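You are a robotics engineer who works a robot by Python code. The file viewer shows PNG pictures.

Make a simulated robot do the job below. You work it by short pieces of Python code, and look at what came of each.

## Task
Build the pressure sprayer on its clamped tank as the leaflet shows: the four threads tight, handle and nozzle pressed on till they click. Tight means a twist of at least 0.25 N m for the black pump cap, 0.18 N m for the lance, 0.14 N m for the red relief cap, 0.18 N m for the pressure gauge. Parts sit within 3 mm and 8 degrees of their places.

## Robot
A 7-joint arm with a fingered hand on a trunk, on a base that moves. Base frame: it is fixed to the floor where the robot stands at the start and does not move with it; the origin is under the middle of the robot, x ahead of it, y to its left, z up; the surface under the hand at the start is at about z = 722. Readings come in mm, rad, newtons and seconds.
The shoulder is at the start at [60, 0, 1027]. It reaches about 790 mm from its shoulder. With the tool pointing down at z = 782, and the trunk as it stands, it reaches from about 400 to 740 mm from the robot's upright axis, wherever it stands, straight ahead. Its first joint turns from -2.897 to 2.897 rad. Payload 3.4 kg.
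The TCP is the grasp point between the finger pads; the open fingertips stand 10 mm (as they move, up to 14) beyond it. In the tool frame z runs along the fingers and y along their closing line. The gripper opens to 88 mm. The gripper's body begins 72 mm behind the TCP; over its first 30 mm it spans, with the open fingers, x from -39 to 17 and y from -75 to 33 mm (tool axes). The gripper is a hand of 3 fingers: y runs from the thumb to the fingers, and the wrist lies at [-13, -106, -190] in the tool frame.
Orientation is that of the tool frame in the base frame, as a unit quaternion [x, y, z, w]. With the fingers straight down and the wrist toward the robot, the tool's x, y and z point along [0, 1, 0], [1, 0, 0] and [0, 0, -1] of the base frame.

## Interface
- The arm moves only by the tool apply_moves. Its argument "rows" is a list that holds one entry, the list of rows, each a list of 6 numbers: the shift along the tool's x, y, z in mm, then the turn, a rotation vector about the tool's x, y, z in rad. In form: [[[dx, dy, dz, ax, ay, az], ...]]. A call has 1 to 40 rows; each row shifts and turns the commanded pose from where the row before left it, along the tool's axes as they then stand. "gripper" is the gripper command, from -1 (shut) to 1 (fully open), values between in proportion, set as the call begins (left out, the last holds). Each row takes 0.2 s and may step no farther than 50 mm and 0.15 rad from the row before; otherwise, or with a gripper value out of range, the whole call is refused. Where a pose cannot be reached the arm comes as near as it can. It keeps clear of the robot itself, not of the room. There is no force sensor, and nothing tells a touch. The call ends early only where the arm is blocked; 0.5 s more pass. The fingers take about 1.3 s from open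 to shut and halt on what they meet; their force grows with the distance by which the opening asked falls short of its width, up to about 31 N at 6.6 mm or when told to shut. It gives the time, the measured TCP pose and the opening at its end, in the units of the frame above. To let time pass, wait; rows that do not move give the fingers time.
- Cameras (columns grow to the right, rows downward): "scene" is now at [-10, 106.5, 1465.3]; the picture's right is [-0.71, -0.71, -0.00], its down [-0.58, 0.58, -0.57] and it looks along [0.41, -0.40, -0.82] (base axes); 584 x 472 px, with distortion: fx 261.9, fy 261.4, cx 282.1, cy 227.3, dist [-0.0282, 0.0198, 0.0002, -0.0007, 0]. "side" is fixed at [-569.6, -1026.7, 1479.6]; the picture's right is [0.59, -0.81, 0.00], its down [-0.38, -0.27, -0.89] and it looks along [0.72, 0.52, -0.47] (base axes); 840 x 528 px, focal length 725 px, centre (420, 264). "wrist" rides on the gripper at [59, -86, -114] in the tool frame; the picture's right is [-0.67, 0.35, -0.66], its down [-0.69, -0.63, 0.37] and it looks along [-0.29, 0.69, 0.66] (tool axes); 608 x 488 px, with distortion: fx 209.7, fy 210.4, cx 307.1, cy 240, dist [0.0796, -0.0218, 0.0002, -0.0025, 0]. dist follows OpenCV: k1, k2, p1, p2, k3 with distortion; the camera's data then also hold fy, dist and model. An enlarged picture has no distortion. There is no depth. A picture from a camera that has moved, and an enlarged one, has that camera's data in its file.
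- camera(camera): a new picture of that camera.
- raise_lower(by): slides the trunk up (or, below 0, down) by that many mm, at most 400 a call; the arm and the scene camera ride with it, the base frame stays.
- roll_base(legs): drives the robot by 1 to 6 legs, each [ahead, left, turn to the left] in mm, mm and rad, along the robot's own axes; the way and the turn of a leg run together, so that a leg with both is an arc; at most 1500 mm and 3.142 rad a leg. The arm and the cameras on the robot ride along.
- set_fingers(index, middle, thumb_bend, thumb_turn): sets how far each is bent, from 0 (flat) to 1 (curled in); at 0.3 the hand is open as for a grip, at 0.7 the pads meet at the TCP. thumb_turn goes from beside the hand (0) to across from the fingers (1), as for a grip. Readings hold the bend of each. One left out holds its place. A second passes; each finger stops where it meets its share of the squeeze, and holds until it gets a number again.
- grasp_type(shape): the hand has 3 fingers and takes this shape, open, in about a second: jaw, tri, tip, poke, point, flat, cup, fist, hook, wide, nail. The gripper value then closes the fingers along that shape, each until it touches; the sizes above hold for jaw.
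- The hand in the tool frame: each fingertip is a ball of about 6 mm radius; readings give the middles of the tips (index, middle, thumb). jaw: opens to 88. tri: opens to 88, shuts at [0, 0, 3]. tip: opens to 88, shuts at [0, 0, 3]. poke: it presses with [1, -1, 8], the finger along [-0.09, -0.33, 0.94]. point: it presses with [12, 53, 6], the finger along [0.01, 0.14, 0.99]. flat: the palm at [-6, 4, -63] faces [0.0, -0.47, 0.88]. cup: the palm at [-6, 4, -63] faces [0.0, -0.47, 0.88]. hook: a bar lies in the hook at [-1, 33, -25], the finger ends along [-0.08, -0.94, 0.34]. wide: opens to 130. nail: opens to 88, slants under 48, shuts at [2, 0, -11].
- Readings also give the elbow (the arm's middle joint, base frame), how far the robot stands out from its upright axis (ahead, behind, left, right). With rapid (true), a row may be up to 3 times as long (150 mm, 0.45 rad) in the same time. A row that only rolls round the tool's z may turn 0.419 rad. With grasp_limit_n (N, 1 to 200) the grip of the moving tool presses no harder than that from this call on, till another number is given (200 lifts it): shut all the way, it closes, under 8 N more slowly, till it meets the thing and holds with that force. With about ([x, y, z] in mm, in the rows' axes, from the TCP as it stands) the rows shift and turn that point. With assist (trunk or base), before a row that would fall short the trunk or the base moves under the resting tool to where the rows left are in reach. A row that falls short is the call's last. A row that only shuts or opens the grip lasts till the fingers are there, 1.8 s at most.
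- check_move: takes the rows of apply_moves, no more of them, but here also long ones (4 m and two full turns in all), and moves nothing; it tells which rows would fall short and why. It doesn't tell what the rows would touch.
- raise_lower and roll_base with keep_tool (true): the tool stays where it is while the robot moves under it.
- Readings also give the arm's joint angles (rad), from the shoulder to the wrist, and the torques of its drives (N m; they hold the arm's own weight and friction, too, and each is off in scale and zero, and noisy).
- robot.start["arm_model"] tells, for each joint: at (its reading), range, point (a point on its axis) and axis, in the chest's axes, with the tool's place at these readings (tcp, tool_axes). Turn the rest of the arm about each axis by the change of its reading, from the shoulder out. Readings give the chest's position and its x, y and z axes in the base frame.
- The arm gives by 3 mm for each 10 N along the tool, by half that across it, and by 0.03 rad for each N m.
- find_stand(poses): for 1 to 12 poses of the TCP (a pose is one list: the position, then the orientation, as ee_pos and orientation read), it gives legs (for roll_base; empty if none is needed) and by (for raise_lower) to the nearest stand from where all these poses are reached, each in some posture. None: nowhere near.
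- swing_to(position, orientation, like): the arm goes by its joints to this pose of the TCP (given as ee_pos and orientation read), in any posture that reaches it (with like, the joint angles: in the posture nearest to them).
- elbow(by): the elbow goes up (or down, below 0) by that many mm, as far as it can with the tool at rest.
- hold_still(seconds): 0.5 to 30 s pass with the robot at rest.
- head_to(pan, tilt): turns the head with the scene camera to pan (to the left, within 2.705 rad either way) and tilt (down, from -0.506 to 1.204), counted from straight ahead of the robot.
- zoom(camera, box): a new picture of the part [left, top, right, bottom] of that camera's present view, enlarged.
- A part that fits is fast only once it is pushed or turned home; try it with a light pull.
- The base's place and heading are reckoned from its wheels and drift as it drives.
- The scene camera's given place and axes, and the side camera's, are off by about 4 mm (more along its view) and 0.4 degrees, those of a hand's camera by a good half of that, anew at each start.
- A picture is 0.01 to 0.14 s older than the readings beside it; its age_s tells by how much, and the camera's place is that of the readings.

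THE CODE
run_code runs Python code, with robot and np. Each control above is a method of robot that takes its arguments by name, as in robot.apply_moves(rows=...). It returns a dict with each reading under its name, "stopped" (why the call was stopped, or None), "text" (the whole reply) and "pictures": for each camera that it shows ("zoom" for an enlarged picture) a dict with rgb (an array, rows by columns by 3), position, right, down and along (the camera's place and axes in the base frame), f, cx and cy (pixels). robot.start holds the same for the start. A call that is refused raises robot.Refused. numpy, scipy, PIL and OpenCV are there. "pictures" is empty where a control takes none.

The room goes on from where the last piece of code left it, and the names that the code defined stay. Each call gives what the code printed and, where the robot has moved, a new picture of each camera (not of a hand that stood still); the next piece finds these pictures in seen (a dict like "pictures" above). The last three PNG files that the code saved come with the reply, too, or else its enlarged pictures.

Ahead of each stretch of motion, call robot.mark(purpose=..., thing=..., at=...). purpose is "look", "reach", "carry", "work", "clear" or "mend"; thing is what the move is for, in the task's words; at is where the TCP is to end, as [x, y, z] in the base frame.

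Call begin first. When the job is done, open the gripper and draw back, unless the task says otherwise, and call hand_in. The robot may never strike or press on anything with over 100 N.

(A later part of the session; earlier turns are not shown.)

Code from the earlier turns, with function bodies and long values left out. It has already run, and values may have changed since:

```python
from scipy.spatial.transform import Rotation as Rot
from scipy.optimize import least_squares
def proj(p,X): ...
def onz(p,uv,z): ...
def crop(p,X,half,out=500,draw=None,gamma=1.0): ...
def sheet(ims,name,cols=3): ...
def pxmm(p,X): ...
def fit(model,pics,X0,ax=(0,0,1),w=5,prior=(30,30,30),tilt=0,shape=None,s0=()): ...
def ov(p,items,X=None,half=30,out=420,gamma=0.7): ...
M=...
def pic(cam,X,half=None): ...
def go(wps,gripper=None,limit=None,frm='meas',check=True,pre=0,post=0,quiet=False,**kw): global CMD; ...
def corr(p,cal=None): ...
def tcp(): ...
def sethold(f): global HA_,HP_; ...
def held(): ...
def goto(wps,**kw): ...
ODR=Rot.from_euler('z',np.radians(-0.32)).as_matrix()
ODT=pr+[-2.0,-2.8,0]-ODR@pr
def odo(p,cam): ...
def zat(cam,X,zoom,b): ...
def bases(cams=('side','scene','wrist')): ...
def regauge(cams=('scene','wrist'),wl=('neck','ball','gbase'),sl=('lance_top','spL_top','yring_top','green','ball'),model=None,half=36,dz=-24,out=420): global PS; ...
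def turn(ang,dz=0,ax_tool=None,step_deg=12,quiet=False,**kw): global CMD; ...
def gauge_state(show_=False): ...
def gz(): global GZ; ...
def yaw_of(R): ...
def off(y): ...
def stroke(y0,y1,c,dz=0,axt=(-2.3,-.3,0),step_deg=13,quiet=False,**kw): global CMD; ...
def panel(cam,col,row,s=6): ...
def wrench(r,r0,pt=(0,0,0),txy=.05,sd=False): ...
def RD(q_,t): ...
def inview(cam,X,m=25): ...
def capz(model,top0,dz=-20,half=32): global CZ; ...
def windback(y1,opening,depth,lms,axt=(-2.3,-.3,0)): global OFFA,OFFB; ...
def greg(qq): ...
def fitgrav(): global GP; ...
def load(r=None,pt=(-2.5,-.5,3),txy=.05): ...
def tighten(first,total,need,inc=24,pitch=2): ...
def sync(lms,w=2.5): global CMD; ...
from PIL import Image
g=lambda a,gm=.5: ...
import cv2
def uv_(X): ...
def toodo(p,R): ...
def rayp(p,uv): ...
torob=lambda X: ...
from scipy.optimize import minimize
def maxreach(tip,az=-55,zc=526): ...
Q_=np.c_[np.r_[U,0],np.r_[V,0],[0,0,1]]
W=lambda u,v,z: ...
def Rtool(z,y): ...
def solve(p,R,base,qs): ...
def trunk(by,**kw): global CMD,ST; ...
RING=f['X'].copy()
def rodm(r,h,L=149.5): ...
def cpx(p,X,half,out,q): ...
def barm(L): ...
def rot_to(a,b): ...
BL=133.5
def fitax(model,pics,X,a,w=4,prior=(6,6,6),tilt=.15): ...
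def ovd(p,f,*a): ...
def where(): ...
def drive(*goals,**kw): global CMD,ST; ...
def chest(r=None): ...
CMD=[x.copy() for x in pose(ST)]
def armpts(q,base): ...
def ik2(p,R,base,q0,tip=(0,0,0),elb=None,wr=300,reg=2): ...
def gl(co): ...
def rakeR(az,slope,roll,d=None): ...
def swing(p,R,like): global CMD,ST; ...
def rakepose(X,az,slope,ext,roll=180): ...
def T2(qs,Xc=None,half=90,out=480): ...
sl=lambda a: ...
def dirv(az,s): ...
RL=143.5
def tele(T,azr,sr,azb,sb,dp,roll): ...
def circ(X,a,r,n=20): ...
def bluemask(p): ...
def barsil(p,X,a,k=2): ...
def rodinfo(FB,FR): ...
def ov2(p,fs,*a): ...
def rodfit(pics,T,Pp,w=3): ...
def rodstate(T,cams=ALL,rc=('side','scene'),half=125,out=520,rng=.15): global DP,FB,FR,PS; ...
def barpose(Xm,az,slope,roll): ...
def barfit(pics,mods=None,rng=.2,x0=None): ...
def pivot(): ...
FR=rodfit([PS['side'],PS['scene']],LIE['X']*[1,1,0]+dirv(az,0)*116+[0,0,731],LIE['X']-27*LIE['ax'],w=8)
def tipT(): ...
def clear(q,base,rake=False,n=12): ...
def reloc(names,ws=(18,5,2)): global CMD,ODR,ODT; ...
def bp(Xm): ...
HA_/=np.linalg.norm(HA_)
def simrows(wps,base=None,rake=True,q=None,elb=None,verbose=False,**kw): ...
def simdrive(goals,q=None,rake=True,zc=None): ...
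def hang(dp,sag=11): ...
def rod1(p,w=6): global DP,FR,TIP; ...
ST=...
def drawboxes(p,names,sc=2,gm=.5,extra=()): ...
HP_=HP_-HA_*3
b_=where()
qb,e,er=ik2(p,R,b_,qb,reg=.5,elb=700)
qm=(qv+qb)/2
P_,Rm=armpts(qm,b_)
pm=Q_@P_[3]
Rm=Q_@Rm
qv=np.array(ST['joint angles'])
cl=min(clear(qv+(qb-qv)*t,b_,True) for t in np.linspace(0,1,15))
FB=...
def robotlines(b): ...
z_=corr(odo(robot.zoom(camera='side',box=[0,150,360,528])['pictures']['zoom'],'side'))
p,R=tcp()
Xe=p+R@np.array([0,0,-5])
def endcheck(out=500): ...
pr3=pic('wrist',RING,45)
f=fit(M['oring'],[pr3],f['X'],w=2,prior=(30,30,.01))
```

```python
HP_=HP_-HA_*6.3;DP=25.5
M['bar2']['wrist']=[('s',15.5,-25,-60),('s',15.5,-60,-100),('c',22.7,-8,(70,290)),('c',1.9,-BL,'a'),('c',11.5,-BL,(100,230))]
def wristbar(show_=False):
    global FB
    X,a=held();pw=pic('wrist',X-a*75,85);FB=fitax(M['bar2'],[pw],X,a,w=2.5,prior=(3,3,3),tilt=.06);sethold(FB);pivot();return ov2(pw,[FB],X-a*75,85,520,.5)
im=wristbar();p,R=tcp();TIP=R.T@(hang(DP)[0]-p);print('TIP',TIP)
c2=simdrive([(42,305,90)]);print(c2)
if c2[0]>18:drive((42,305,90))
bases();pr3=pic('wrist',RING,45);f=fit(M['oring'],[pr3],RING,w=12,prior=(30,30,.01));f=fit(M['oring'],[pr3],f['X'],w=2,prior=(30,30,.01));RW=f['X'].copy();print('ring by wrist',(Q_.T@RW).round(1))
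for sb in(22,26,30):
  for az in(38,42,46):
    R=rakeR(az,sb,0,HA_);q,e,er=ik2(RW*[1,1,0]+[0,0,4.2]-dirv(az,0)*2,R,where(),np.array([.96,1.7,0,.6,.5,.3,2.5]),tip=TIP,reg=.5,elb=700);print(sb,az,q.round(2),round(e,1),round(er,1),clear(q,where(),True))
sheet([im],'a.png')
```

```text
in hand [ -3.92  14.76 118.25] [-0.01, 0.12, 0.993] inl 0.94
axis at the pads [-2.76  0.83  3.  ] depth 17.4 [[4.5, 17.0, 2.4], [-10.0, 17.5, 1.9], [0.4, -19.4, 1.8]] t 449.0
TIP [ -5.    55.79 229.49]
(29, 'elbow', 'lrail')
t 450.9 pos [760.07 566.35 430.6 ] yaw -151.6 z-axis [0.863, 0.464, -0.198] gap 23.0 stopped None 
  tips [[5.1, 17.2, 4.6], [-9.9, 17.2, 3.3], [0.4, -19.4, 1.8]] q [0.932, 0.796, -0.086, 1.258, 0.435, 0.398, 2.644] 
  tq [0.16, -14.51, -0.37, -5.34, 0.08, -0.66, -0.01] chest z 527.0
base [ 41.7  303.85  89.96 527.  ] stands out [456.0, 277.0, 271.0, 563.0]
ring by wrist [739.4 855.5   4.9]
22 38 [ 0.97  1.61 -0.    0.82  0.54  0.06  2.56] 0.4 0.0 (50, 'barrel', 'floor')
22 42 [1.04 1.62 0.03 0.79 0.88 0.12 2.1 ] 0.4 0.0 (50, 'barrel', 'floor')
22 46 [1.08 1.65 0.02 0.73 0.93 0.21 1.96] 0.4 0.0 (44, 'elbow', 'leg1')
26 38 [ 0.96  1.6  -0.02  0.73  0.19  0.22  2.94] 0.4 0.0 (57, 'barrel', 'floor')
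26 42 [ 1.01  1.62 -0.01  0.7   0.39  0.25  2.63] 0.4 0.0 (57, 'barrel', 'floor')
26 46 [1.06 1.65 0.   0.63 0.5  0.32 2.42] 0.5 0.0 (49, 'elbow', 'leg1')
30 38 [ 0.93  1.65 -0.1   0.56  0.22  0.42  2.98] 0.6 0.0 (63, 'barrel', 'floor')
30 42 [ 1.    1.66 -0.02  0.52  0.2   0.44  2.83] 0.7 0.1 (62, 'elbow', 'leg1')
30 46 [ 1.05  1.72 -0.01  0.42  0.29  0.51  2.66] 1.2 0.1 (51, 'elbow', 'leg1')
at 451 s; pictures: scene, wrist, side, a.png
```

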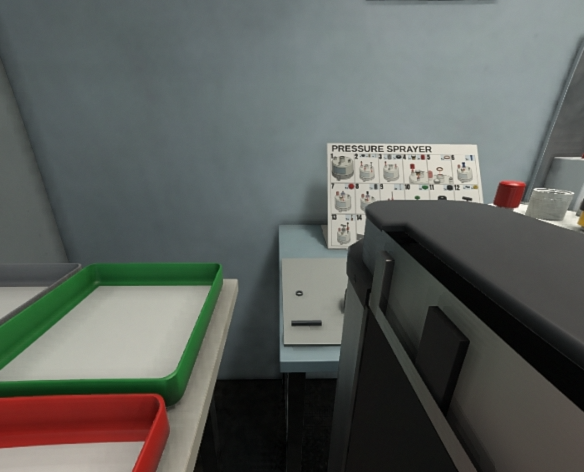

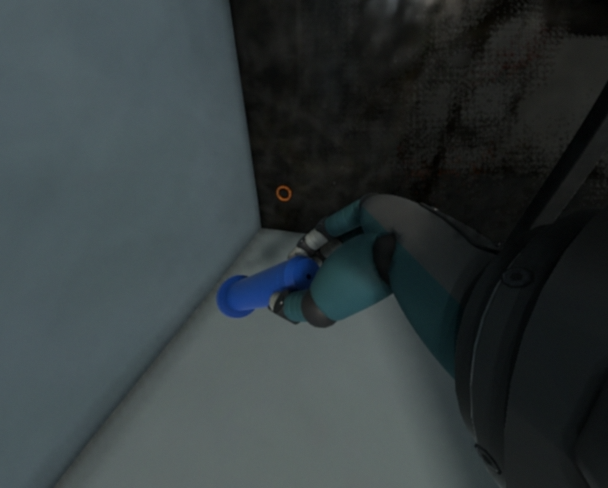

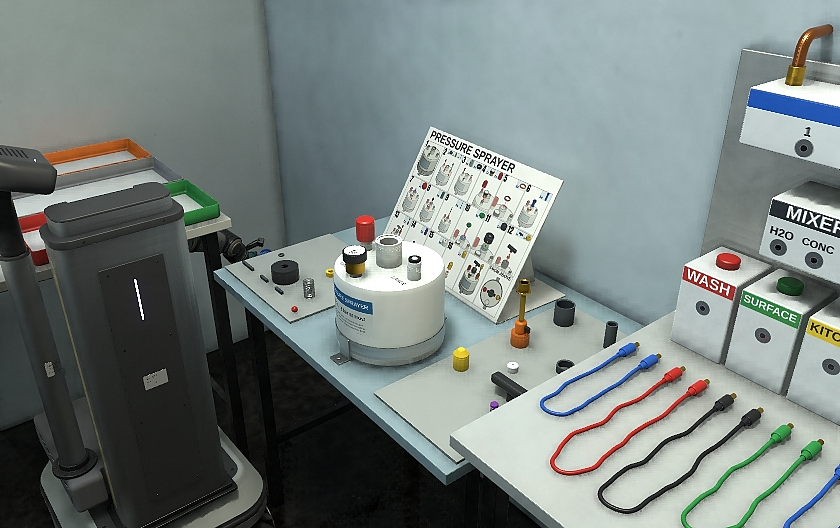

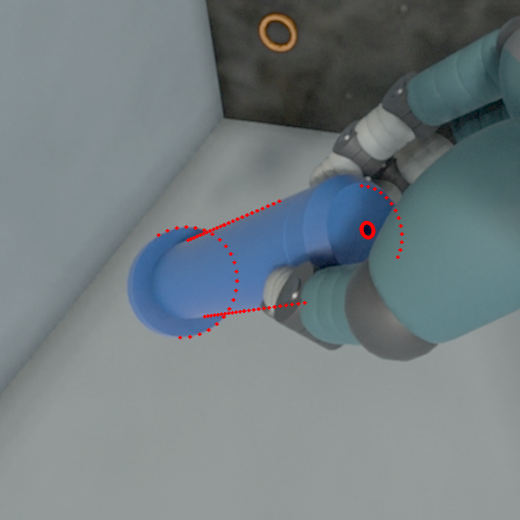

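```python
M['bar2']['wrist']=[('s',15.5,-30,-60),('s',15.5,-60,-100),('c',22.7,-8,(75,120)),('c',22.7,-8,(-120,-75)),('c',22.7,-1,(-60,60)),('c',1.9,-BL,'a'),('c',11.5,-BL,(-70,50))]
im=wristbar();p,R=tcp();TIP=R.T@(hang(DP)[0]-p);print('TIP',TIP)
def tippose(T,az,sb):R=rakeR(az,sb,0,HA_);return np.array(T,float)-R@TIP,R
T1=RW*[1,1,0]-dirv(42,0)*38+[0,0,30]
wps=[tippose(T1+W(-8,-6,90),42,24),tippose(T1,42,26)]
o=simrows(wps,v=30,w=.08,blend=[30,0],vend=.2,verbose=True);print(o[-1][2].round(2),max(x[1] for x in o))
if min(x[0] for x in o)[0]>20:
    goto(wps,v=30,w=.08,blend=[30,0],vend=.2,post=2);print('elbow',uv_(ODR@ST['elbow']+ODT),clear(np.array(ST['joint angles']),where(),True))
    bases();im=wristbar();T,Pp=hang(DP);print('tip by model',(Q_.T@T).round(1))
    pq=pic('side',T-dirv(42,37)*30,90);pw=pic('wrist',T,70);its=[dict(X=T,ax=(T-Pp)/RL,model=[('c',5,-.8,'n'),('s',5,-2,-45),('s',5,-45,-100)]),dict(X=RW,ax=(0,0,1),model=M['oring'])]
    sheet([im,ov(pq,its,T-dirv(42,37)*30,90,520,.45),ov(pw,its,T,70,520,.5)],'a.png')
```

```text
in hand [ -4.29  15.75 117.92] [-0.016, 0.134, 0.991] inl 0.86
axis at the pads [-2.47  0.17  3.  ] depth 17.5 [[5.1, 17.2, 4.6], [-9.9, 17.2, 3.3], [0.4, -19.4, 1.8]] t 450.9
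TIP [ -5.96  58.38 228.55]
[(27, 'elbow', 'lrail'), (26, 'elbow', 'lrail'), (25, 'elbow', 'lrail'), (25, 'elbow', 'lrail'), (27, 'elbow', 'lrail'), (32, 'elbow', 'lrail'), (31, 'elbow', 'leg1'), (27, 'elbow', 'leg1'), (29, 'elbow', 'leg1'), (34, 'elbow', 'leg1'), (37, 'elbow', 'leg1'), (40, 'elbow', 'leg1'), (41, 'elbow', 'leg1')]
[1.12 1.36 0.14 1.16 0.43 0.04 2.44] 0.0
t 454.9 pos [724.51 528.25 156.7 ] yaw -153.8 z-axis [0.852, 0.42, -0.311] gap 22.5 stopped None 
  tips [[5.1, 17.2, 4.6], [-8.5, 16.9, 2.4], [0.0, -20.1, 3.5]] q [1.108, 1.367, 0.134, 1.15, 0.532, 0.04, 2.347] 
  tq [0.08, -15.35, 0.92, -3.9, 0.0, -0.5, -0.01] chest z 527.0
  rows 15 meas-goal [ 0.33  1.38 -0.54] [ 0.34  0.   -0.02] meas-cmd [ 0.34  1.37 -0.54] [ 0.34  0.   -0.02]
elbow [276. 486. 547.] (43, 'elbow', 'leg1')
in hand [ -2.65  17.67 117.42] [-0.018, 0.143, 0.99] inl 0.84
axis at the pads [-0.61  1.13  3.  ] depth 17.9 [[5.1, 17.2, 4.6], [-8.5, 16.9, 2.4], [0.0, -20.1, 3.5]] t 454.9
tip by model [710.  829.9  27.6]
at 456 s; pictures: scene, wrist, side, a.png
```

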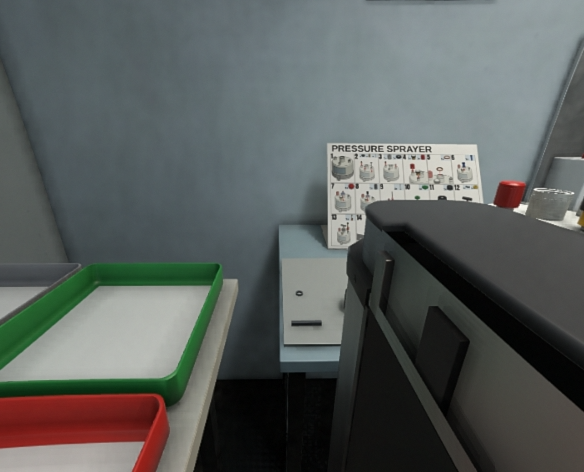

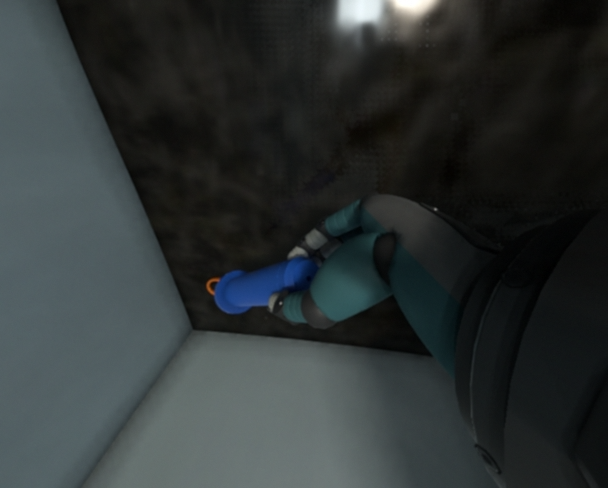

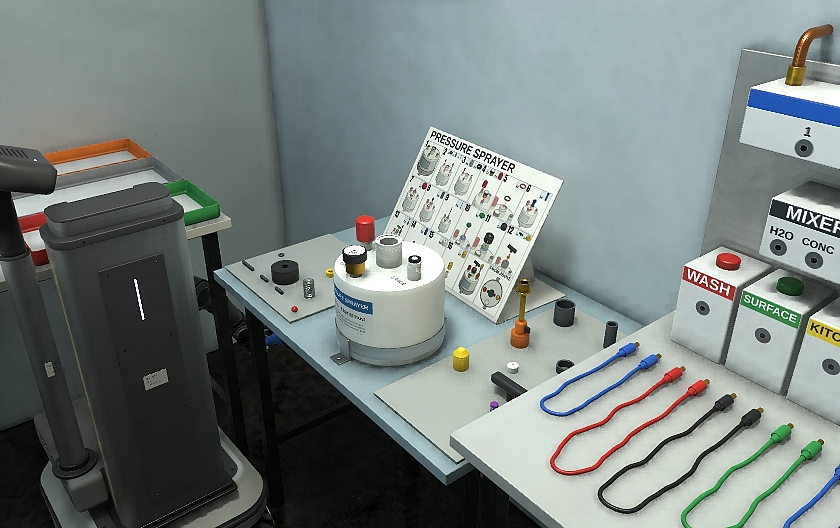

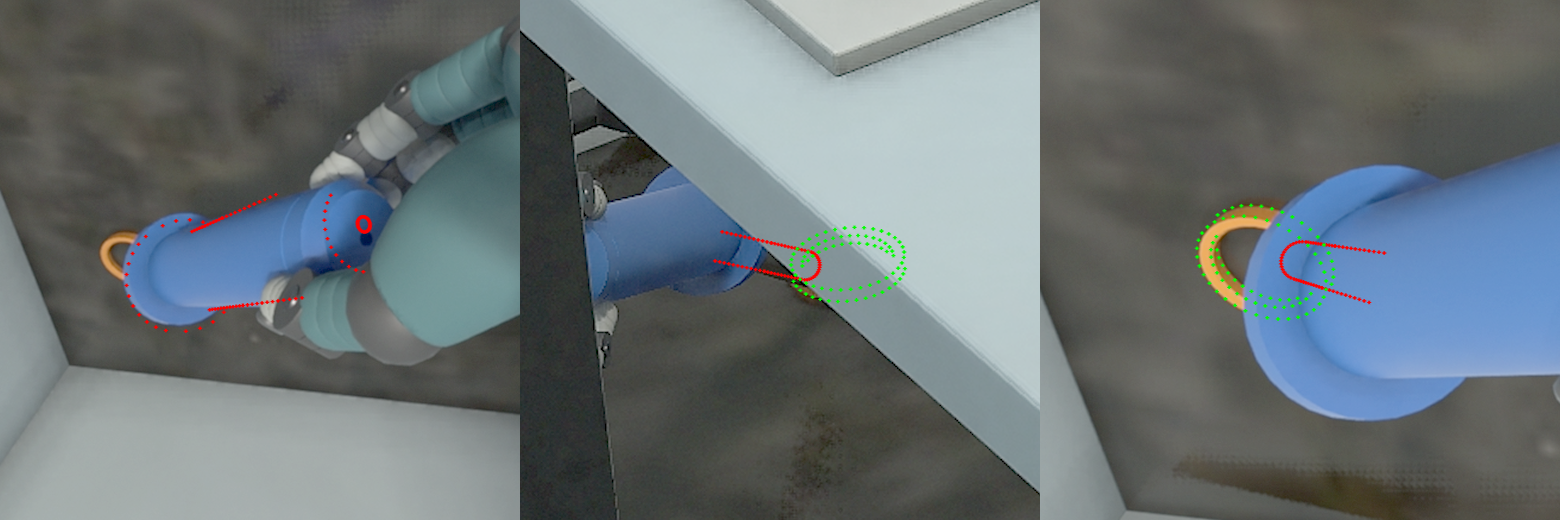

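```python
def bar_pts(pw,hole_uv):
    pass
def barfit2(pw,ps_=None,rng=5,ang=.09):
    """coarse search over sideways shift and direction by the blue outline, then edges"""
    p,R=tcp();m=bluemask(pw)[::2,::2][:pw['rgb'].shape[0]//2,:pw['rgb'].shape[1]//2];best=None
    piv=HP_+HA_*(3-HP_[2])/HA_[2];ln=np.linalg.norm(HP_-piv)
    im=pw['rgb'].astype(float);dark=cv2.GaussianBlur(im[...,2].astype(np.float32),(0,0),2)
    for sx in np.arange(-rng,rng+.1,1.25):
      for dx in np.arange(-ang,ang+.001,.015):
        for dy in np.arange(-.045,.046,.015):
            d=HA_+[dx,dy,0];d/=np.linalg.norm(d);a=R@d;X=p+R@(piv+[sx,0,0])+a*ln;s=barsil(pw,X,a)>0
            sc_=(s&m).sum()*1.-(~s&m).sum()*3.-(s&~m).sum()*.5
            if best is None or sc_>best[0]:best=(sc_,X,a)
    return fitax(M['bar2'],[pw]+([ps_] if ps_ else []),best[1],best[2],w=2.5,prior=(3,3,3),tilt=.06)
X,a=held();pw=pic('wrist',X-a*75,85);pq=pic('side',X,70)
M['bar2']['side']=[('s',15.5,-25,-55),('s',15.5,-55,-90)]
FB=barfit2(pw);sethold(FB);pivot();T,Pp=hang(DP);print('tip by model',(Q_.T@T).round(1))
its=[dict(FB,model=[('s',15.5,-10,-100),('c',22.7,-8,'a'),('c',22.7,0,'a')]),dict(X=T,ax=(T-Pp)/RL,model=[('c',5,-.8,'n'),('s',5,-2,-45),('s',5,-45,-100)])]
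sheet([ov2(pw,[FB],X-a*75,85,520,.5),ov(pq,its,X,70,520,.4),crop(pq,X,70,520,gamma=.4)],'a.png')
```

```text
in hand [ -1.91  16.73 118.48] [-0.016, 0.136, 0.991] inl 0.77
axis at the pads [-0.05  0.83  3.  ] depth 16.9 [[5.1, 17.2, 4.6], [-8.5, 16.9, 2.4], [0.0, -20.1, 3.5]] t 454.9
tip by model [712.  830.4  28.8]
at 456 s; pictures: a.png
```

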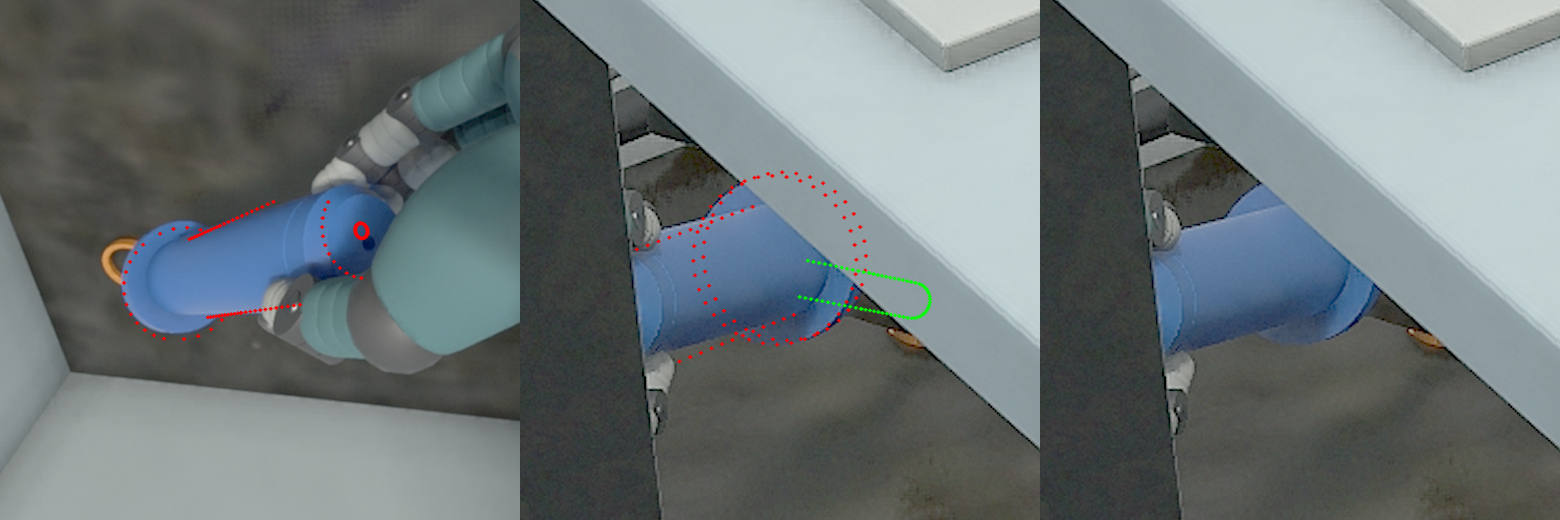

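```python
Xc=X-a*75
def barpts(pw,hole,flc,flr=None):
    p,R=tcp()
    def un(x):d=np.array([x[3],x[4],1.]);d/=np.linalg.norm(d);return p+R@(np.array([x[0],x[1],3])+d*(BL-x[2])),R@d
    def res(x):
        X,a=un(x);return np.r_[(proj(pw,X-a*BL)[0]-hole)/pxmm(pw,X-a*BL)/.3,(proj(pw,X-a*4)[0]-flc)/pxmm(pw,X)/.4,(x[1]+.5)/.7,(x[2]-19.7)/1.]
    x=least_squares(res,[0,0,19,0,.12]).x;X,a=un(x);print('pads x,y,depth',x[:3],'dir',x[3:].round(3).tolist());return dict(X=X,ax=a,model=M['bar2'],inl=1)
FB=barpts(pw,cpx(pw,Xc,85,520,(369,243)),cpx(pw,Xc,85,520,(180,276.5)))
M['bar2']['wrist']=[('s',15.5,-30,-60),('s',15.5,-60,-100),('c',22.7,-4,(75,125)),('c',22.7,-4,(-125,-75)),('c',22.7,0,(-55,55)),('c',1.9,-BL,'a'),('c',1.9,-BL,'a'),('c',11.5,-BL,(-70,50))]
f=fitax(M['bar2'],[pw],FB['X'],FB['ax'],w=1,prior=(2,2,2),tilt=.04);print(f['X']-FB['X'],f['inl']);sethold(f);pivot();FB=f
T,Pp=hang(DP);print('tip by model',(Q_.T@T).round(1))
its=[dict(FB,model=[('s',15.5,-10,-100),('c',22.7,-8,'a'),('c',22.7,0,'a')]),dict(X=T,ax=(T-Pp)/RL,model=[('c',5,-.8,'n'),('s',5,-2,-45),('s',5,-45,-100)]),dict(X=RING,ax=(0,0,1),model=M['oring'])]
pq=pic('side',T-dirv(42,37)*30,45)
sheet([ov2(pw,[FB],Xc,85,520,.5),ov(pq,its,T-dirv(42,37)*30,45,520,.4),crop(pq,T-dirv(42,37)*30,45,520,gamma=.4)],'a.png')
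```

```text
pads x,y,depth [-1.81 -1.09 19.  ] dir [0.024, 0.161]
[-1.14 -0.62  0.4 ] 0.8888888888888888
in hand [  0.97  17.16 114.65] [0.017, 0.169, 0.986] inl 0.89
axis at the pads [-0.97 -1.93  3.  ] depth 20.2 [[5.1, 17.2, 4.6], [-8.5, 16.9, 2.4], [0.0, -20.1, 3.5]] t 454.9
tip by model [711.4 821.6  26.6]
at 456 s; pictures: a.png
```

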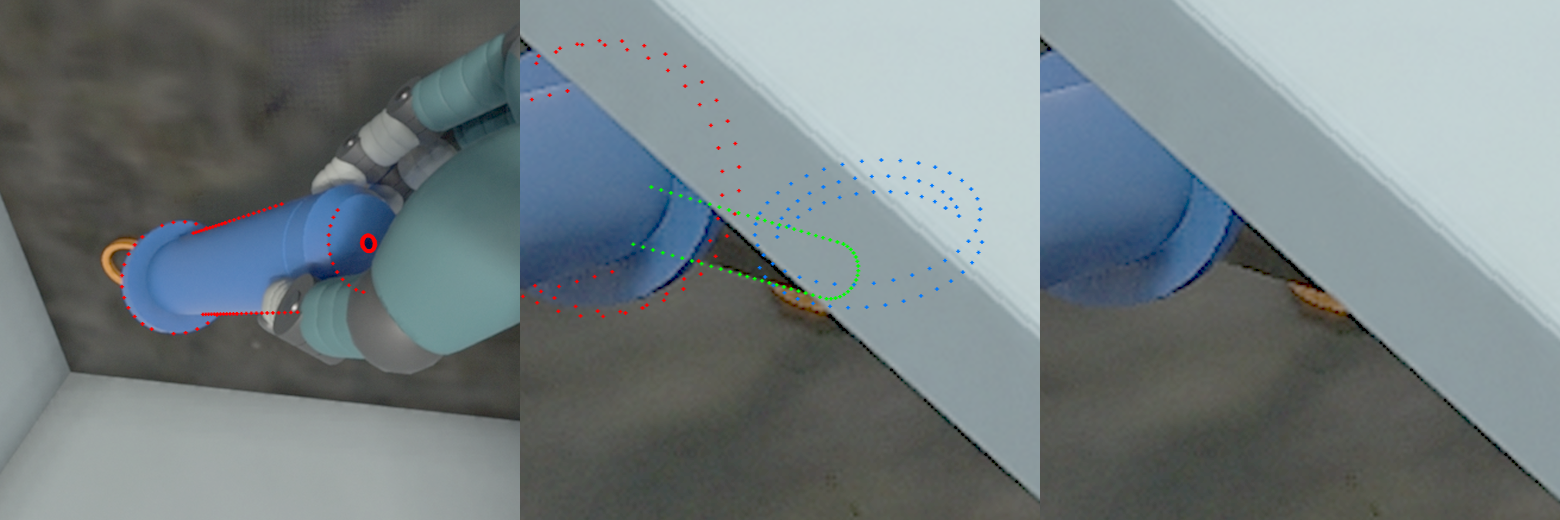

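```python
p,R=tcp();TIP=R.T@(hang(DP)[0]-p)
T2_=RW*[1,1,0]+dirv(42,0)*3
wps=[tippose(T2_-dirv(42,0)*12+[0,0,23],42,27),tippose(T2_+[0,0,14],42,27),tippose(T2_+[0,0,2.8],42,27)]
o=simrows(wps,v=10,w=.05,blend=[5,4,0],vend=.3);print(min(x[0] for x in o),o[-1][2].round(2),max(x[1] for x in o))
goto(wps,v=10,w=.05,blend=[5,4,0],vend=.3,post=1,quiet=True)
def ringview(Xr,half=60):
    """barrel, rod and ring as the hand and side cameras see them"""
    global FB,TIP
    bases();X,a=held();pw=pic('wrist',X-a*75,85);FB=fitax(M['bar2'],[pw],X,a,w=2,prior=(2,2,2),tilt=.04);sethold(FB);pivot()
    T,Pp=hang(DP);p,R=tcp();TIP=R.T@(T-p);print('tip by model',(Q_.T@T).round(1),'slope %.1f'%sl(T-Pp))
    its=[dict(X=T,ax=(T-Pp)/RL,model=[('c',5,-.8,'n'),('s',5,-2,-45),('s',5,-45,-100)]),dict(X=Xr,ax=(0,0,1),model=M['oring'])]
    pq=pic('side',T,half);pw2=pic('wrist',T,half)
    sheet([ov2(pw,[FB],X-a*75,85,400,.5),ov(pw2,its,T,half,400,.5),ov(pq,its,T,half,400,.4),crop(pq,T,half,400,gamma=.4)],'a.png',4);return T
go([(CMD[0]-dirv(42,0)*33,CMD[1])],frm='cmd',v=6,post=1)
T=ringview(RW-dirv(42,0)*22)
```

```text
(43, 'elbow', 'leg1') [ 1.01  1.69 -0.04  0.58  0.53  0.29  2.51] 0.0
t 460.0 pos [736.22 534.34 131.  ] yaw -153.9 z-axis [0.844, 0.451, -0.291] gap 22.8 stopped None 
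  tips [[5.1, 17.2, 4.6], [-10.1, 16.5, 3.5], [-0.3, -19.7, 2.2]] q [1.121, 1.515, 0.162, 0.963, 0.546, 0.077, 2.274] 
  tq [0.45, -15.72, 1.27, -3.76, -0.07, -0.5, -0.04] chest z 527.0
  rows 9 meas-goal [1.6  2.47 0.42] [ 0.4  -0.2  -0.12] meas-cmd [1.6  2.47 0.42] [ 0.4  -0.2  -0.12]
in hand [ -0.12  14.82 114.82] [0.01, 0.147, 0.989] inl 0.88
axis at the pads [-1.29 -1.75  3.  ] depth 20.5 [[5.1, 17.2, 4.6], [-10.1, 16.5, 3.5], [-0.3, -19.7, 2.2]] t 460.0
tip by model [719.4 840.2   9.2] slope 36.4
at 460 s; pictures: scene, wrist, side, a.png
```

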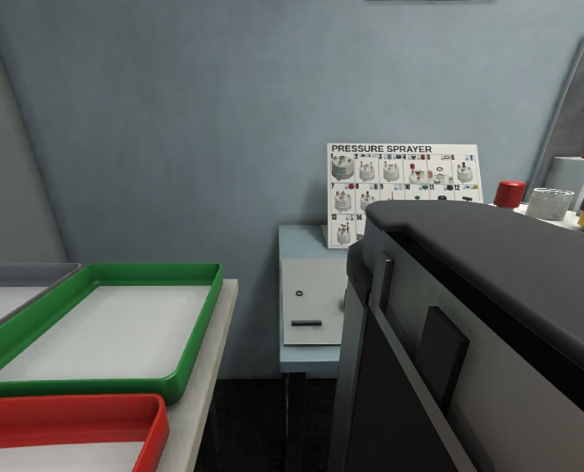

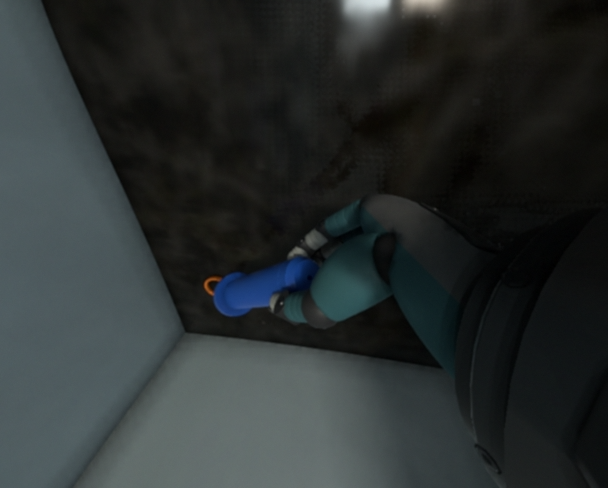

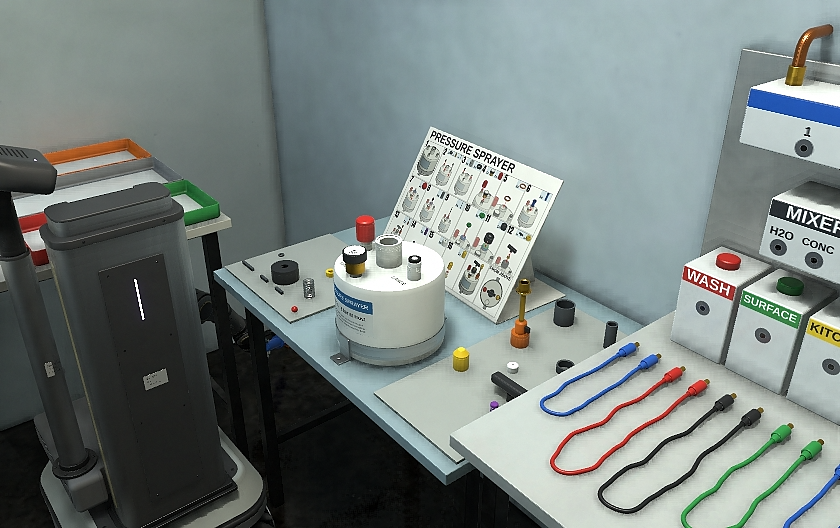

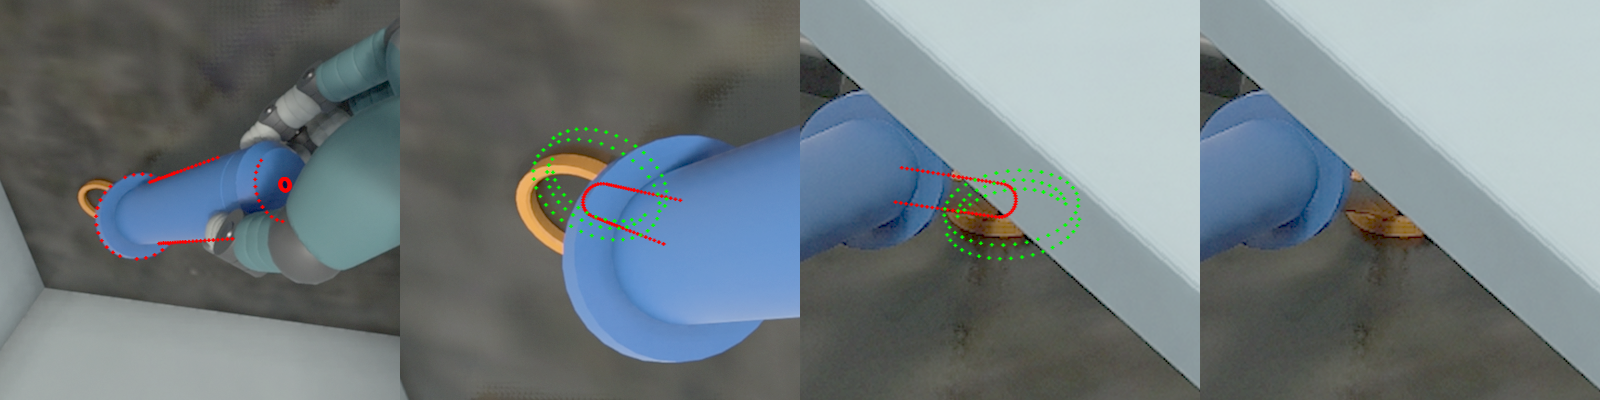

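```python
def orange(p):
    im=p['rgb'].astype(float);return (im[...,0]>1.45*im[...,2]+12)&(im[...,0]>1.2*im[...,1])
def ringfind(p,X0,rng=26):
    m=cv2.GaussianBlur(orange(p).astype(np.float32),(0,0),1.5);t=np.linspace(0,2*np.pi,48,endpoint=False);best=None;c_=np.c_[np.cos(t),np.sin(t),0*t]
    ys,xs=np.nonzero(orange(p))
    if len(xs)<20:return None
    sel=np.random.default_rng(0).choice(len(xs),min(300,len(xs)),replace=False);Pf=np.array([onz(p,(xs[i],ys[i]),3.6) for i in sel])[:,:2]
    Pf=Pf[np.linalg.norm(Pf-X0[:2],axis=1)<rng+25]
    o=least_squares(lambda c:np.r_[np.linalg.norm(Pf-c,axis=1)-17.6,(c-X0[:2])*.05],X0[:2],loss='soft_l1',f_scale=2.);return np.r_[o.x,4.9]
pw2=pic('wrist',T,60);pq=pic('side',T,60)
Rw=ringfind(pw2,RW-dirv(42,0)*10);Rs=ringfind(pq,RW-dirv(42,0)*10);print('ring wrist',(Q_.T@Rw).round(1),'side',(Q_.T@Rs).round(1),'moved',(Q_.T@(Rw-RW)).round(1),'tip from centre',(Q_.T@(T-Rw)).round(1))
it=lambda X:dict(X=X,ax=(0,0,1),model=M['oring'])
pq=pic('side',T,30);sheet([ov(pw2,[it(Rw)],T,40,500,.5),ov(pq,[it(Rs)],T,30,500,.4),crop(pq,T,30,500,gamma=.35)],'a.png')
```

```text
ring wrist [731.1 849.2   4.9] side [729.6 843.9   4.9] moved [-8.3 -6.3 -0. ] tip from centre [-11.7  -9.    4.3]
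at 460 s; pictures: a.png
```

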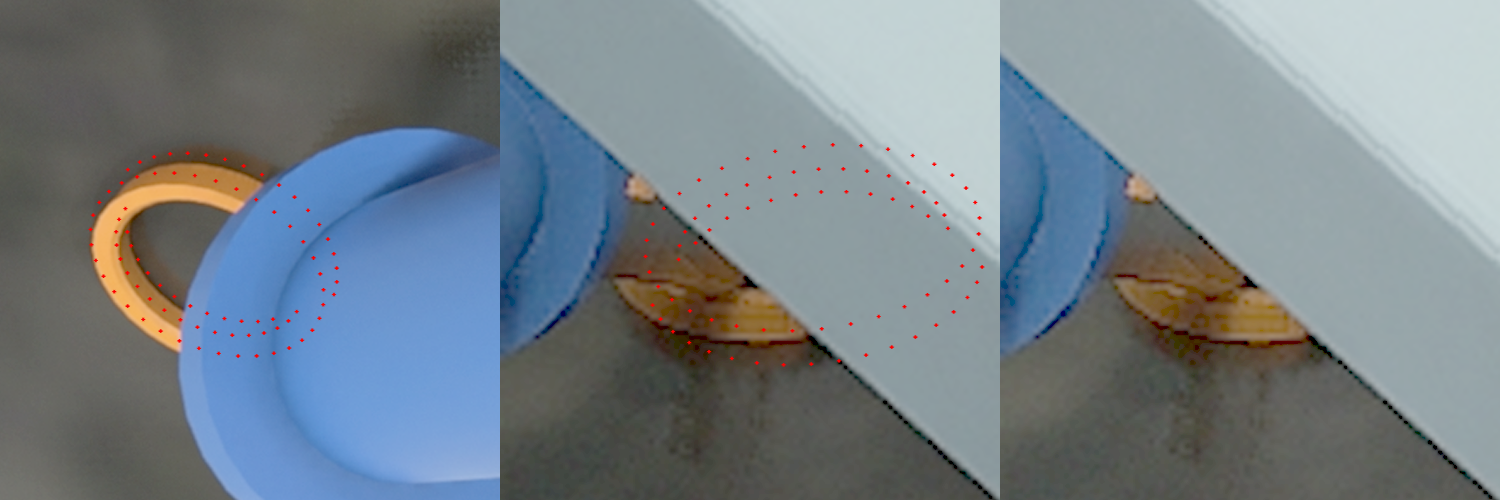

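```python
RM=[('c',20,0,'a'),('c',15.2,-.5,'a'),('c',20,-4.5,'n'),('c',15.2,-4.4,(120,240))]
def ringsil(p,X,a,k=2):
    m=np.zeros((p['rgb'].shape[0]//k,p['rgb'].shape[1]//k),np.uint8);t=np.linspace(0,2*np.pi,25)
    O0,O1,I0,I1=[proj(p,circ(X+a*z,a,r,24))/k for z,r in((0,20),(-4.9,20),(0,15.2),(-4.9,15.2))]
    for i in range(24):
        j=(i+1)%24;cv2.fillConvexPoly(m,cv2.convexHull((np.array([A_[n] for A_ in(O0,O1,I0,I1) for n in(i,j)])*16).astype(np.int32)),1,shift=4)
    return m>0
def ringfit(pw,X0,tilts=(0,),off=4):
    o=orange(pw)[::2,::2];vis_=~cv2.dilate(barsil(pw,FB['X'],FB['ax']),np.ones((7,7),np.uint8)).astype(bool);o=o[:vis_.shape[0],:vis_.shape[1]];out=[]
    for tl,ta in tilts:
        a=np.array([0,0,1.])*np.cos(np.radians(tl))+dirv(ta,0)*np.sin(np.radians(tl));z=4.9*a[2]+19*np.sin(np.radians(abs(tl)))
        def sc(x):s=ringsil(pw,np.r_[x,z],a);return ((s^o)&vis_).sum()/max(1,(o&vis_).sum())
        r=minimize(sc,X0[:2],method='Nelder-Mead',options=dict(initial_simplex=X0[:2]+np.array([[0,0],[off,0],[0,off]]),xatol=.3,fatol=.002));out.append((r.fun,tl,ta,np.r_[r.x,z],a))
    return sorted(out,key=lambda o:o[0])
pw3=pic('wrist',Rw,40)
out=ringfit(pw3,Rw,[(0,0)]+[(tl,ta) for tl in(8,16,26) for ta in(42,132,222,312)])
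for o in out[:5]+[o for o in out if o[1]==0]:print(round(o[0],2),o[1],o[2],(Q_.T@o[3]).round(1))
it=dict(X=out[0][3],ax=out[0][4],model=RM)
sheet([ov(pw3,[it],Rw,35,500,.5),ov(pq,[it],T,30,500,.4)],'a.png')
```

```text
0.11 8 222 [727.6 847.2   7.5]
0.18 8 312 [730.6 849.1   7.5]
0.19 0 0 [731.8 851.4   4.9]
0.24 16 312 [729.4 847.5   9.9]
0.25 8 132 [728.1 846.9   7.5]
0.19 0 0 [731.8 851.4   4.9]
at 460 s; pictures: a.png
```

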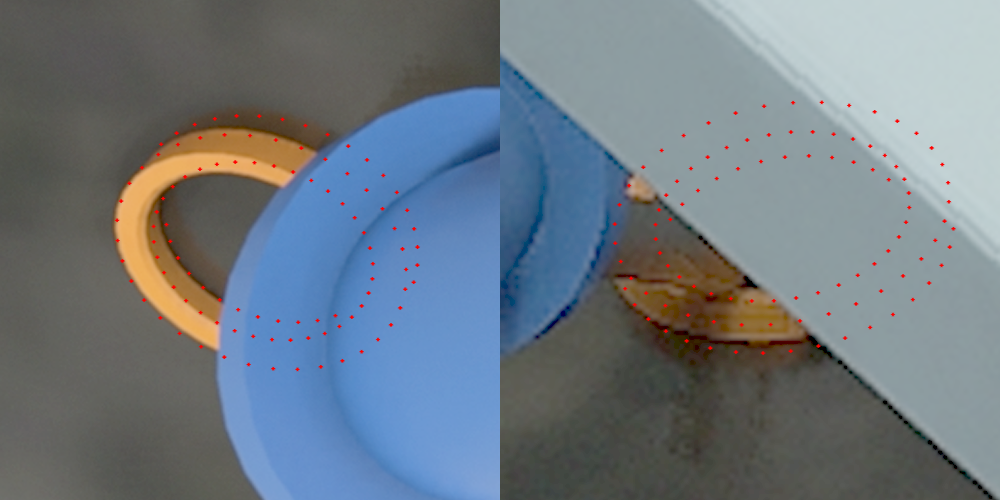

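```python
outer=[(114,225),(128,183),(165,158),(205,152),(255,158),(300,175),(130,285),(170,322),(212,346)]
inner=[(148,225),(160,190),(200,172),(250,175),(283,186),(163,268),(215,315)]
uo=np.array([cpx(pw3,Rw,35,500,q) for q in outer]);ui=np.array([cpx(pw3,Rw,35,500,q) for q in inner])
def dcurve(uv,X,a,r):
    c_=proj(pw3,circ(X,a,r,360));return np.linalg.norm(uv[:,None]-c_[None],axis=2).min(1)
for tl,ta in((0,0),(15,42),(15,222),(15,132),(15,312)):
    a0=dirv(ta,0)*np.tan(np.radians(tl))
    def res(x):
        a=np.array([x[3],x[4],1.]);a/=np.linalg.norm(a);low=x[2]-4.9*a[2]-20*np.hypot(*a[:2])
        return np.r_[dcurve(uo,x[:3],a,20),dcurve(ui,x[:3],a,15.3),low*3]/pxmm(pw3,Rw)
    o=least_squares(res,np.r_[Rw[:2],5+tl/3,a0[:2]],diff_step=None,x_scale=[1,1,1,.03,.03]);a=np.array([o.x[3],o.x[4],1.]);a/=np.linalg.norm(a)
    print(round(o.cost,2),(Q_.T@o.x[:3]).round(1),'tilt %.0f'%np.degrees(np.arccos(a[2])),'toward az %.0f'%np.degrees(np.arctan2(*(Q_.T@a)[1::-1])))
    if tl==0 or o.cost<bc:bc=o.cost;it=dict(X=o.x[:3],ax=a,model=RM)
sheet([ov(pw3,[it],Rw,35,500,.5),ov(pq,[it],T,30,500,.4)],'a.png')
```

```text
2.23 [731.  850.8   5.2] tilt 1 toward az -144
2.18 [730.8 850.6   5.3] tilt 1 toward az -172
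2.18 [730.8 850.5   5.3] tilt 1 toward az 174
3.63 [728.  847.3   7.8] tilt 8 toward az 149
2.76 [731.  850.6   5.5] tilt 2 toward az -45
at 460 s; pictures: a.png
```

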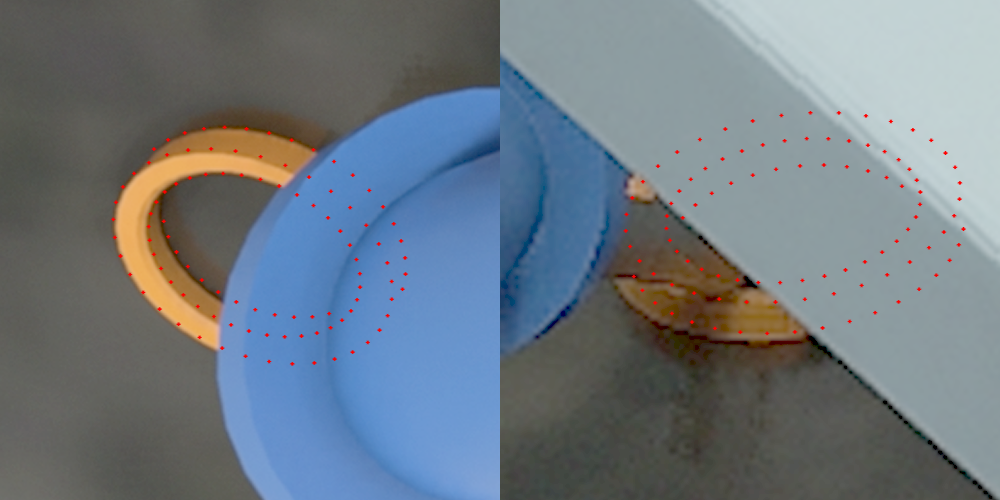

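```python
RW=np.r_[it['X'][:2],4.9]
go([(CMD[0]+[0,0,12],CMD[1]),(CMD[0]+W(-36,-18,13),CMD[1])],frm='cmd',v=10,blend=[5,0],post=1,quiet=True)
T=ringview(RW)
pq=pic('side',T,35);im=ov(pq,[dict(X=T,ax=(T-hang(DP)[1])/RL,model=[('c',5,-.8,'n'),('s',5,-2,-45),('s',5,-45,-100)]),dict(FB,model=[('s',15.5,-10,-100),('c',22.7,-8,'a')])],T,45,600,.35)
sheet([im,crop(pq,T,45,600,gamma=.3)],'b.png')
```

```text
in hand [ -0.32  16.86 114.77] [0.009, 0.163, 0.987] inl 0.95
axis at the pads [-1.32 -1.55  3.  ] depth 20.2 [[5.1, 17.2, 4.6], [-10.1, 16.5, 3.5], [-0.3, -19.7, 2.2]] t 461.9
tip by model [680.5 821.   17.6] slope 37.5
at 462 s; pictures: scene, wrist, side, a.png, b.png
```

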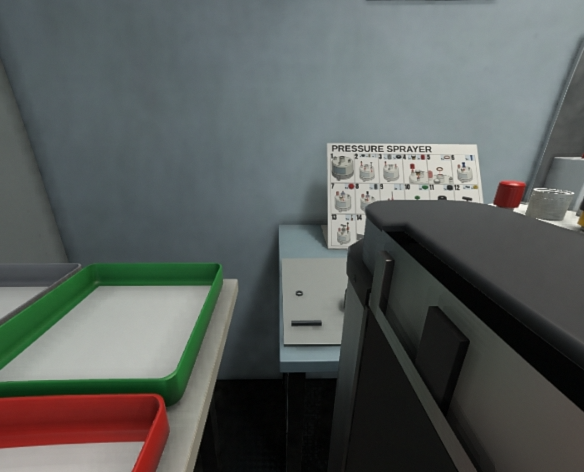

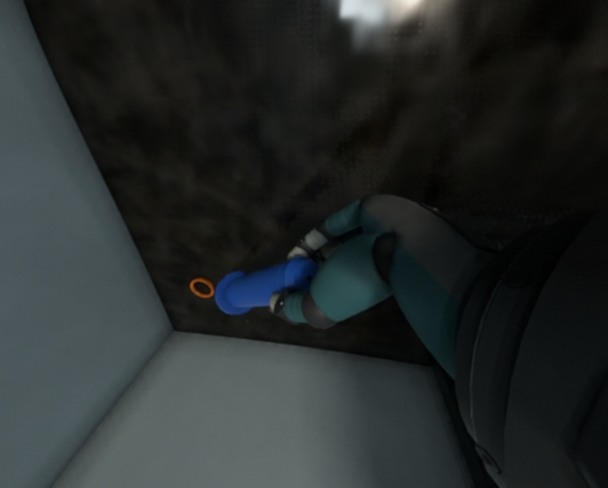

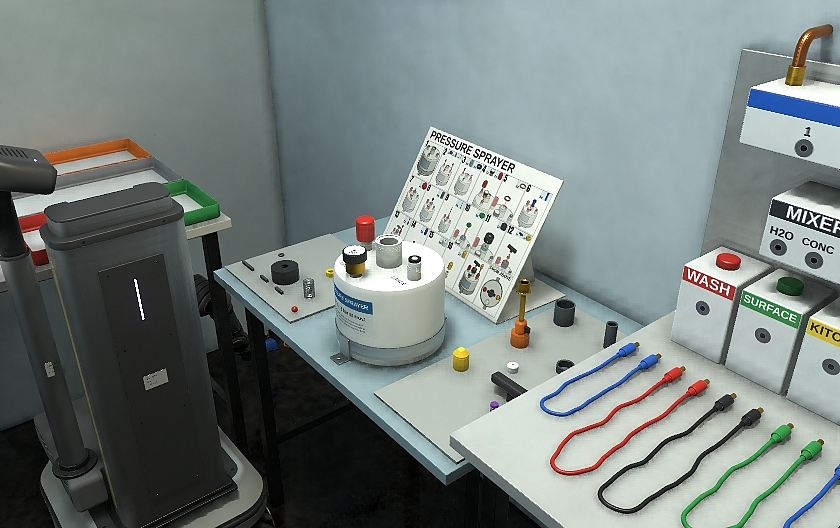

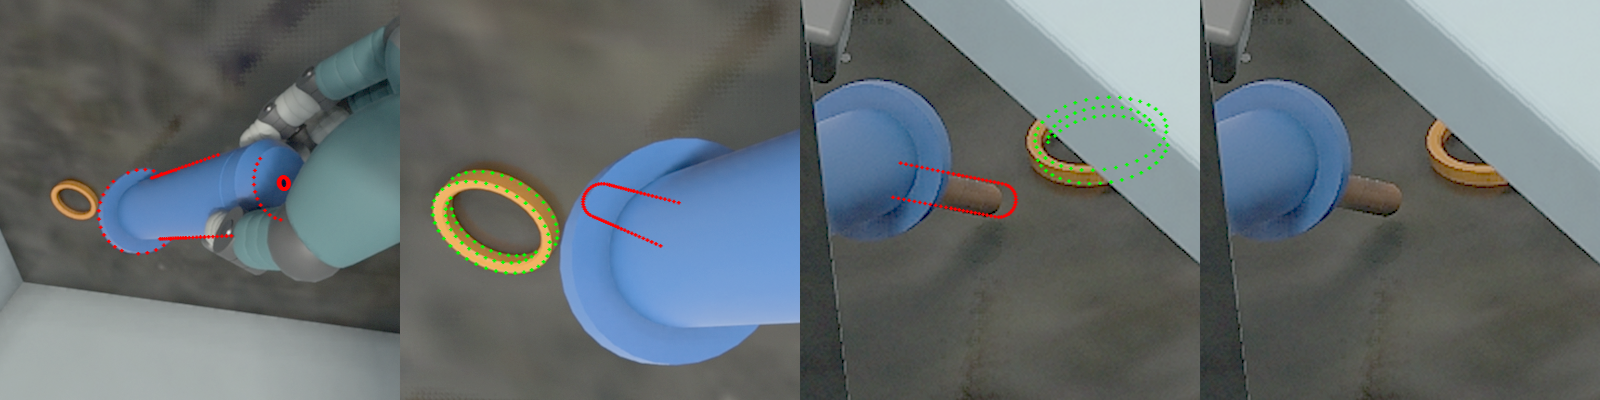

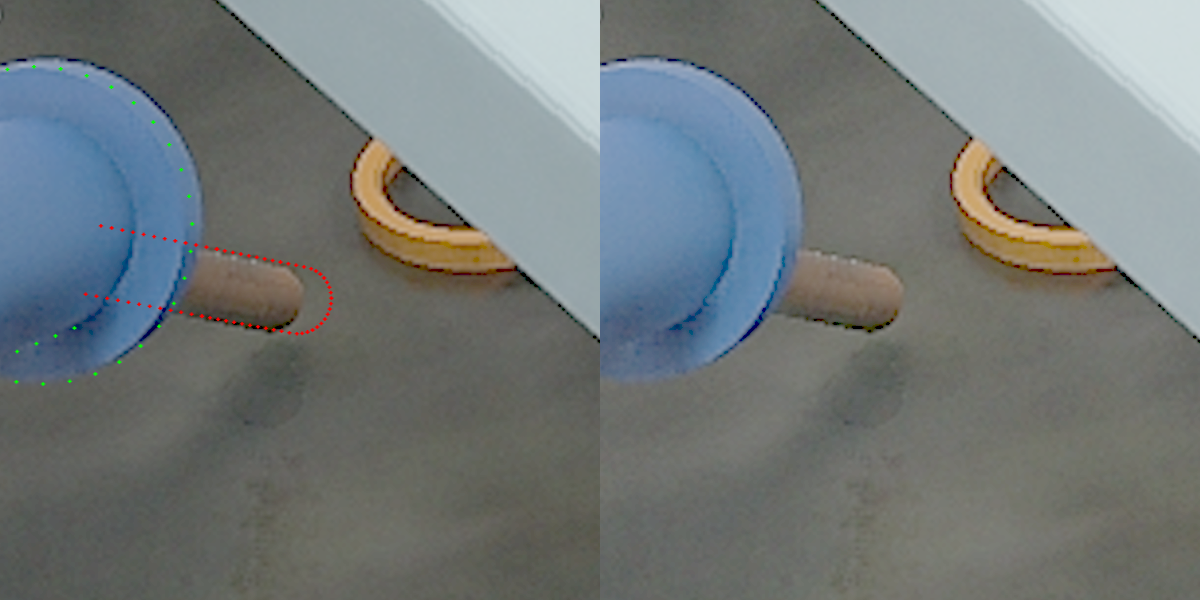

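```python
pw3=pic('wrist',RW,40);f=fit(M['oring'],[pw3],RW,w=3,prior=(8,8,.01));RW=f['X'].copy();print('ring',(Q_.T@RW).round(1),f['inl'])
DP=28;p,R=tcp();TIP=R.T@(hang(DP)[0]-p)+[-2,0,0]
T2_=RW*[1,1,0]+dirv(46,0)*2
wps=[tippose(T2_-dirv(46,0)*14+[0,0,24],45,30),tippose(T2_+[0,0,14],46,31),tippose(T2_+[0,0,-1.5],46,31)]
o=simrows(wps,v=14,w=.05,blend=[6,4,0],vend=.3);print(min(x[0] for x in o),o[-1][2].round(2),max(x[1] for x in o))
if max(x[1] for x in o)<.5 and min(x[0] for x in o)[0]>20:
    goto(wps,v=14,w=.05,blend=[6,4,0],vend=.3,post=1)
    T3=T2_+dirv(176,0)*48
    go([(CMD[0]+T3-T2_,CMD[1])],frm='cmd',v=7,post=1)
    T=ringview(RW+dirv(176,0)*38)
```

```text
ring [730.3 850.2   4.9] 0.7380952380952381
(13, 'elbow', 'leg1') [ 1.03  1.79 -0.12  0.32  0.47  0.53  2.58] 0.0
at 462 s; pictures: 1637_zoom.png
```

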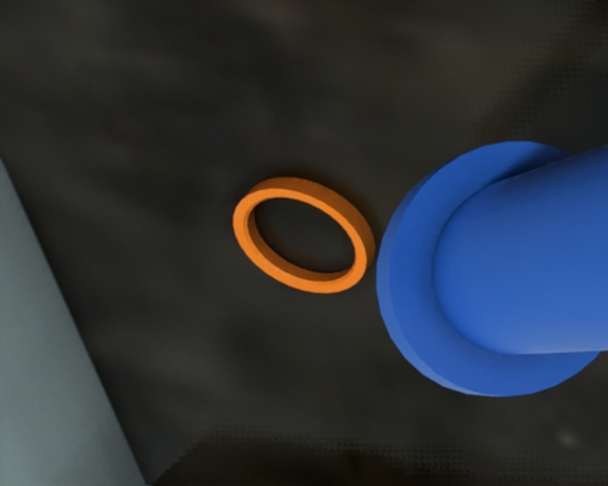

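```python
q=np.array(ST['joint angles']);print(q,uv_(ODR@ST['elbow']+ODT),clear(q,where(),True))
q2,e,er=ik2(CMD[0],CMD[1],where(),np.array([1.0,1.3,0,1.2,.5,.1,2.4]),reg=.5,elb=700);print(q2.round(2),armpts(q2,where())[0][1].round(),clear(q2,where(),True))
print([x[0] for x in o])
```

```text
[ 1.26  1.37  0.33  1.3   0.47 -0.1   2.19] [289. 449. 547.] (11, 'elbow', 'leg1')
[ 1.18  1.34  0.2   1.31 -0.21 -0.1   2.98] [281. 471. 554.] (28, 'elbow', 'leg1')
[(13, 'elbow', 'leg1'), (22, 'elbow', 'leg1'), (33, 'elbow', 'leg1'), (43, 'elbow', 'leg1'), (50, 'elbow', 'leg1'), (54, 'elbow', 'leg1'), (53, 'elbow', 'leg1'), (51, 'elbow', 'leg1'), (49, 'elbow', 'leg1')]
at 462 s; pictures: none, as the robot has not moved
```

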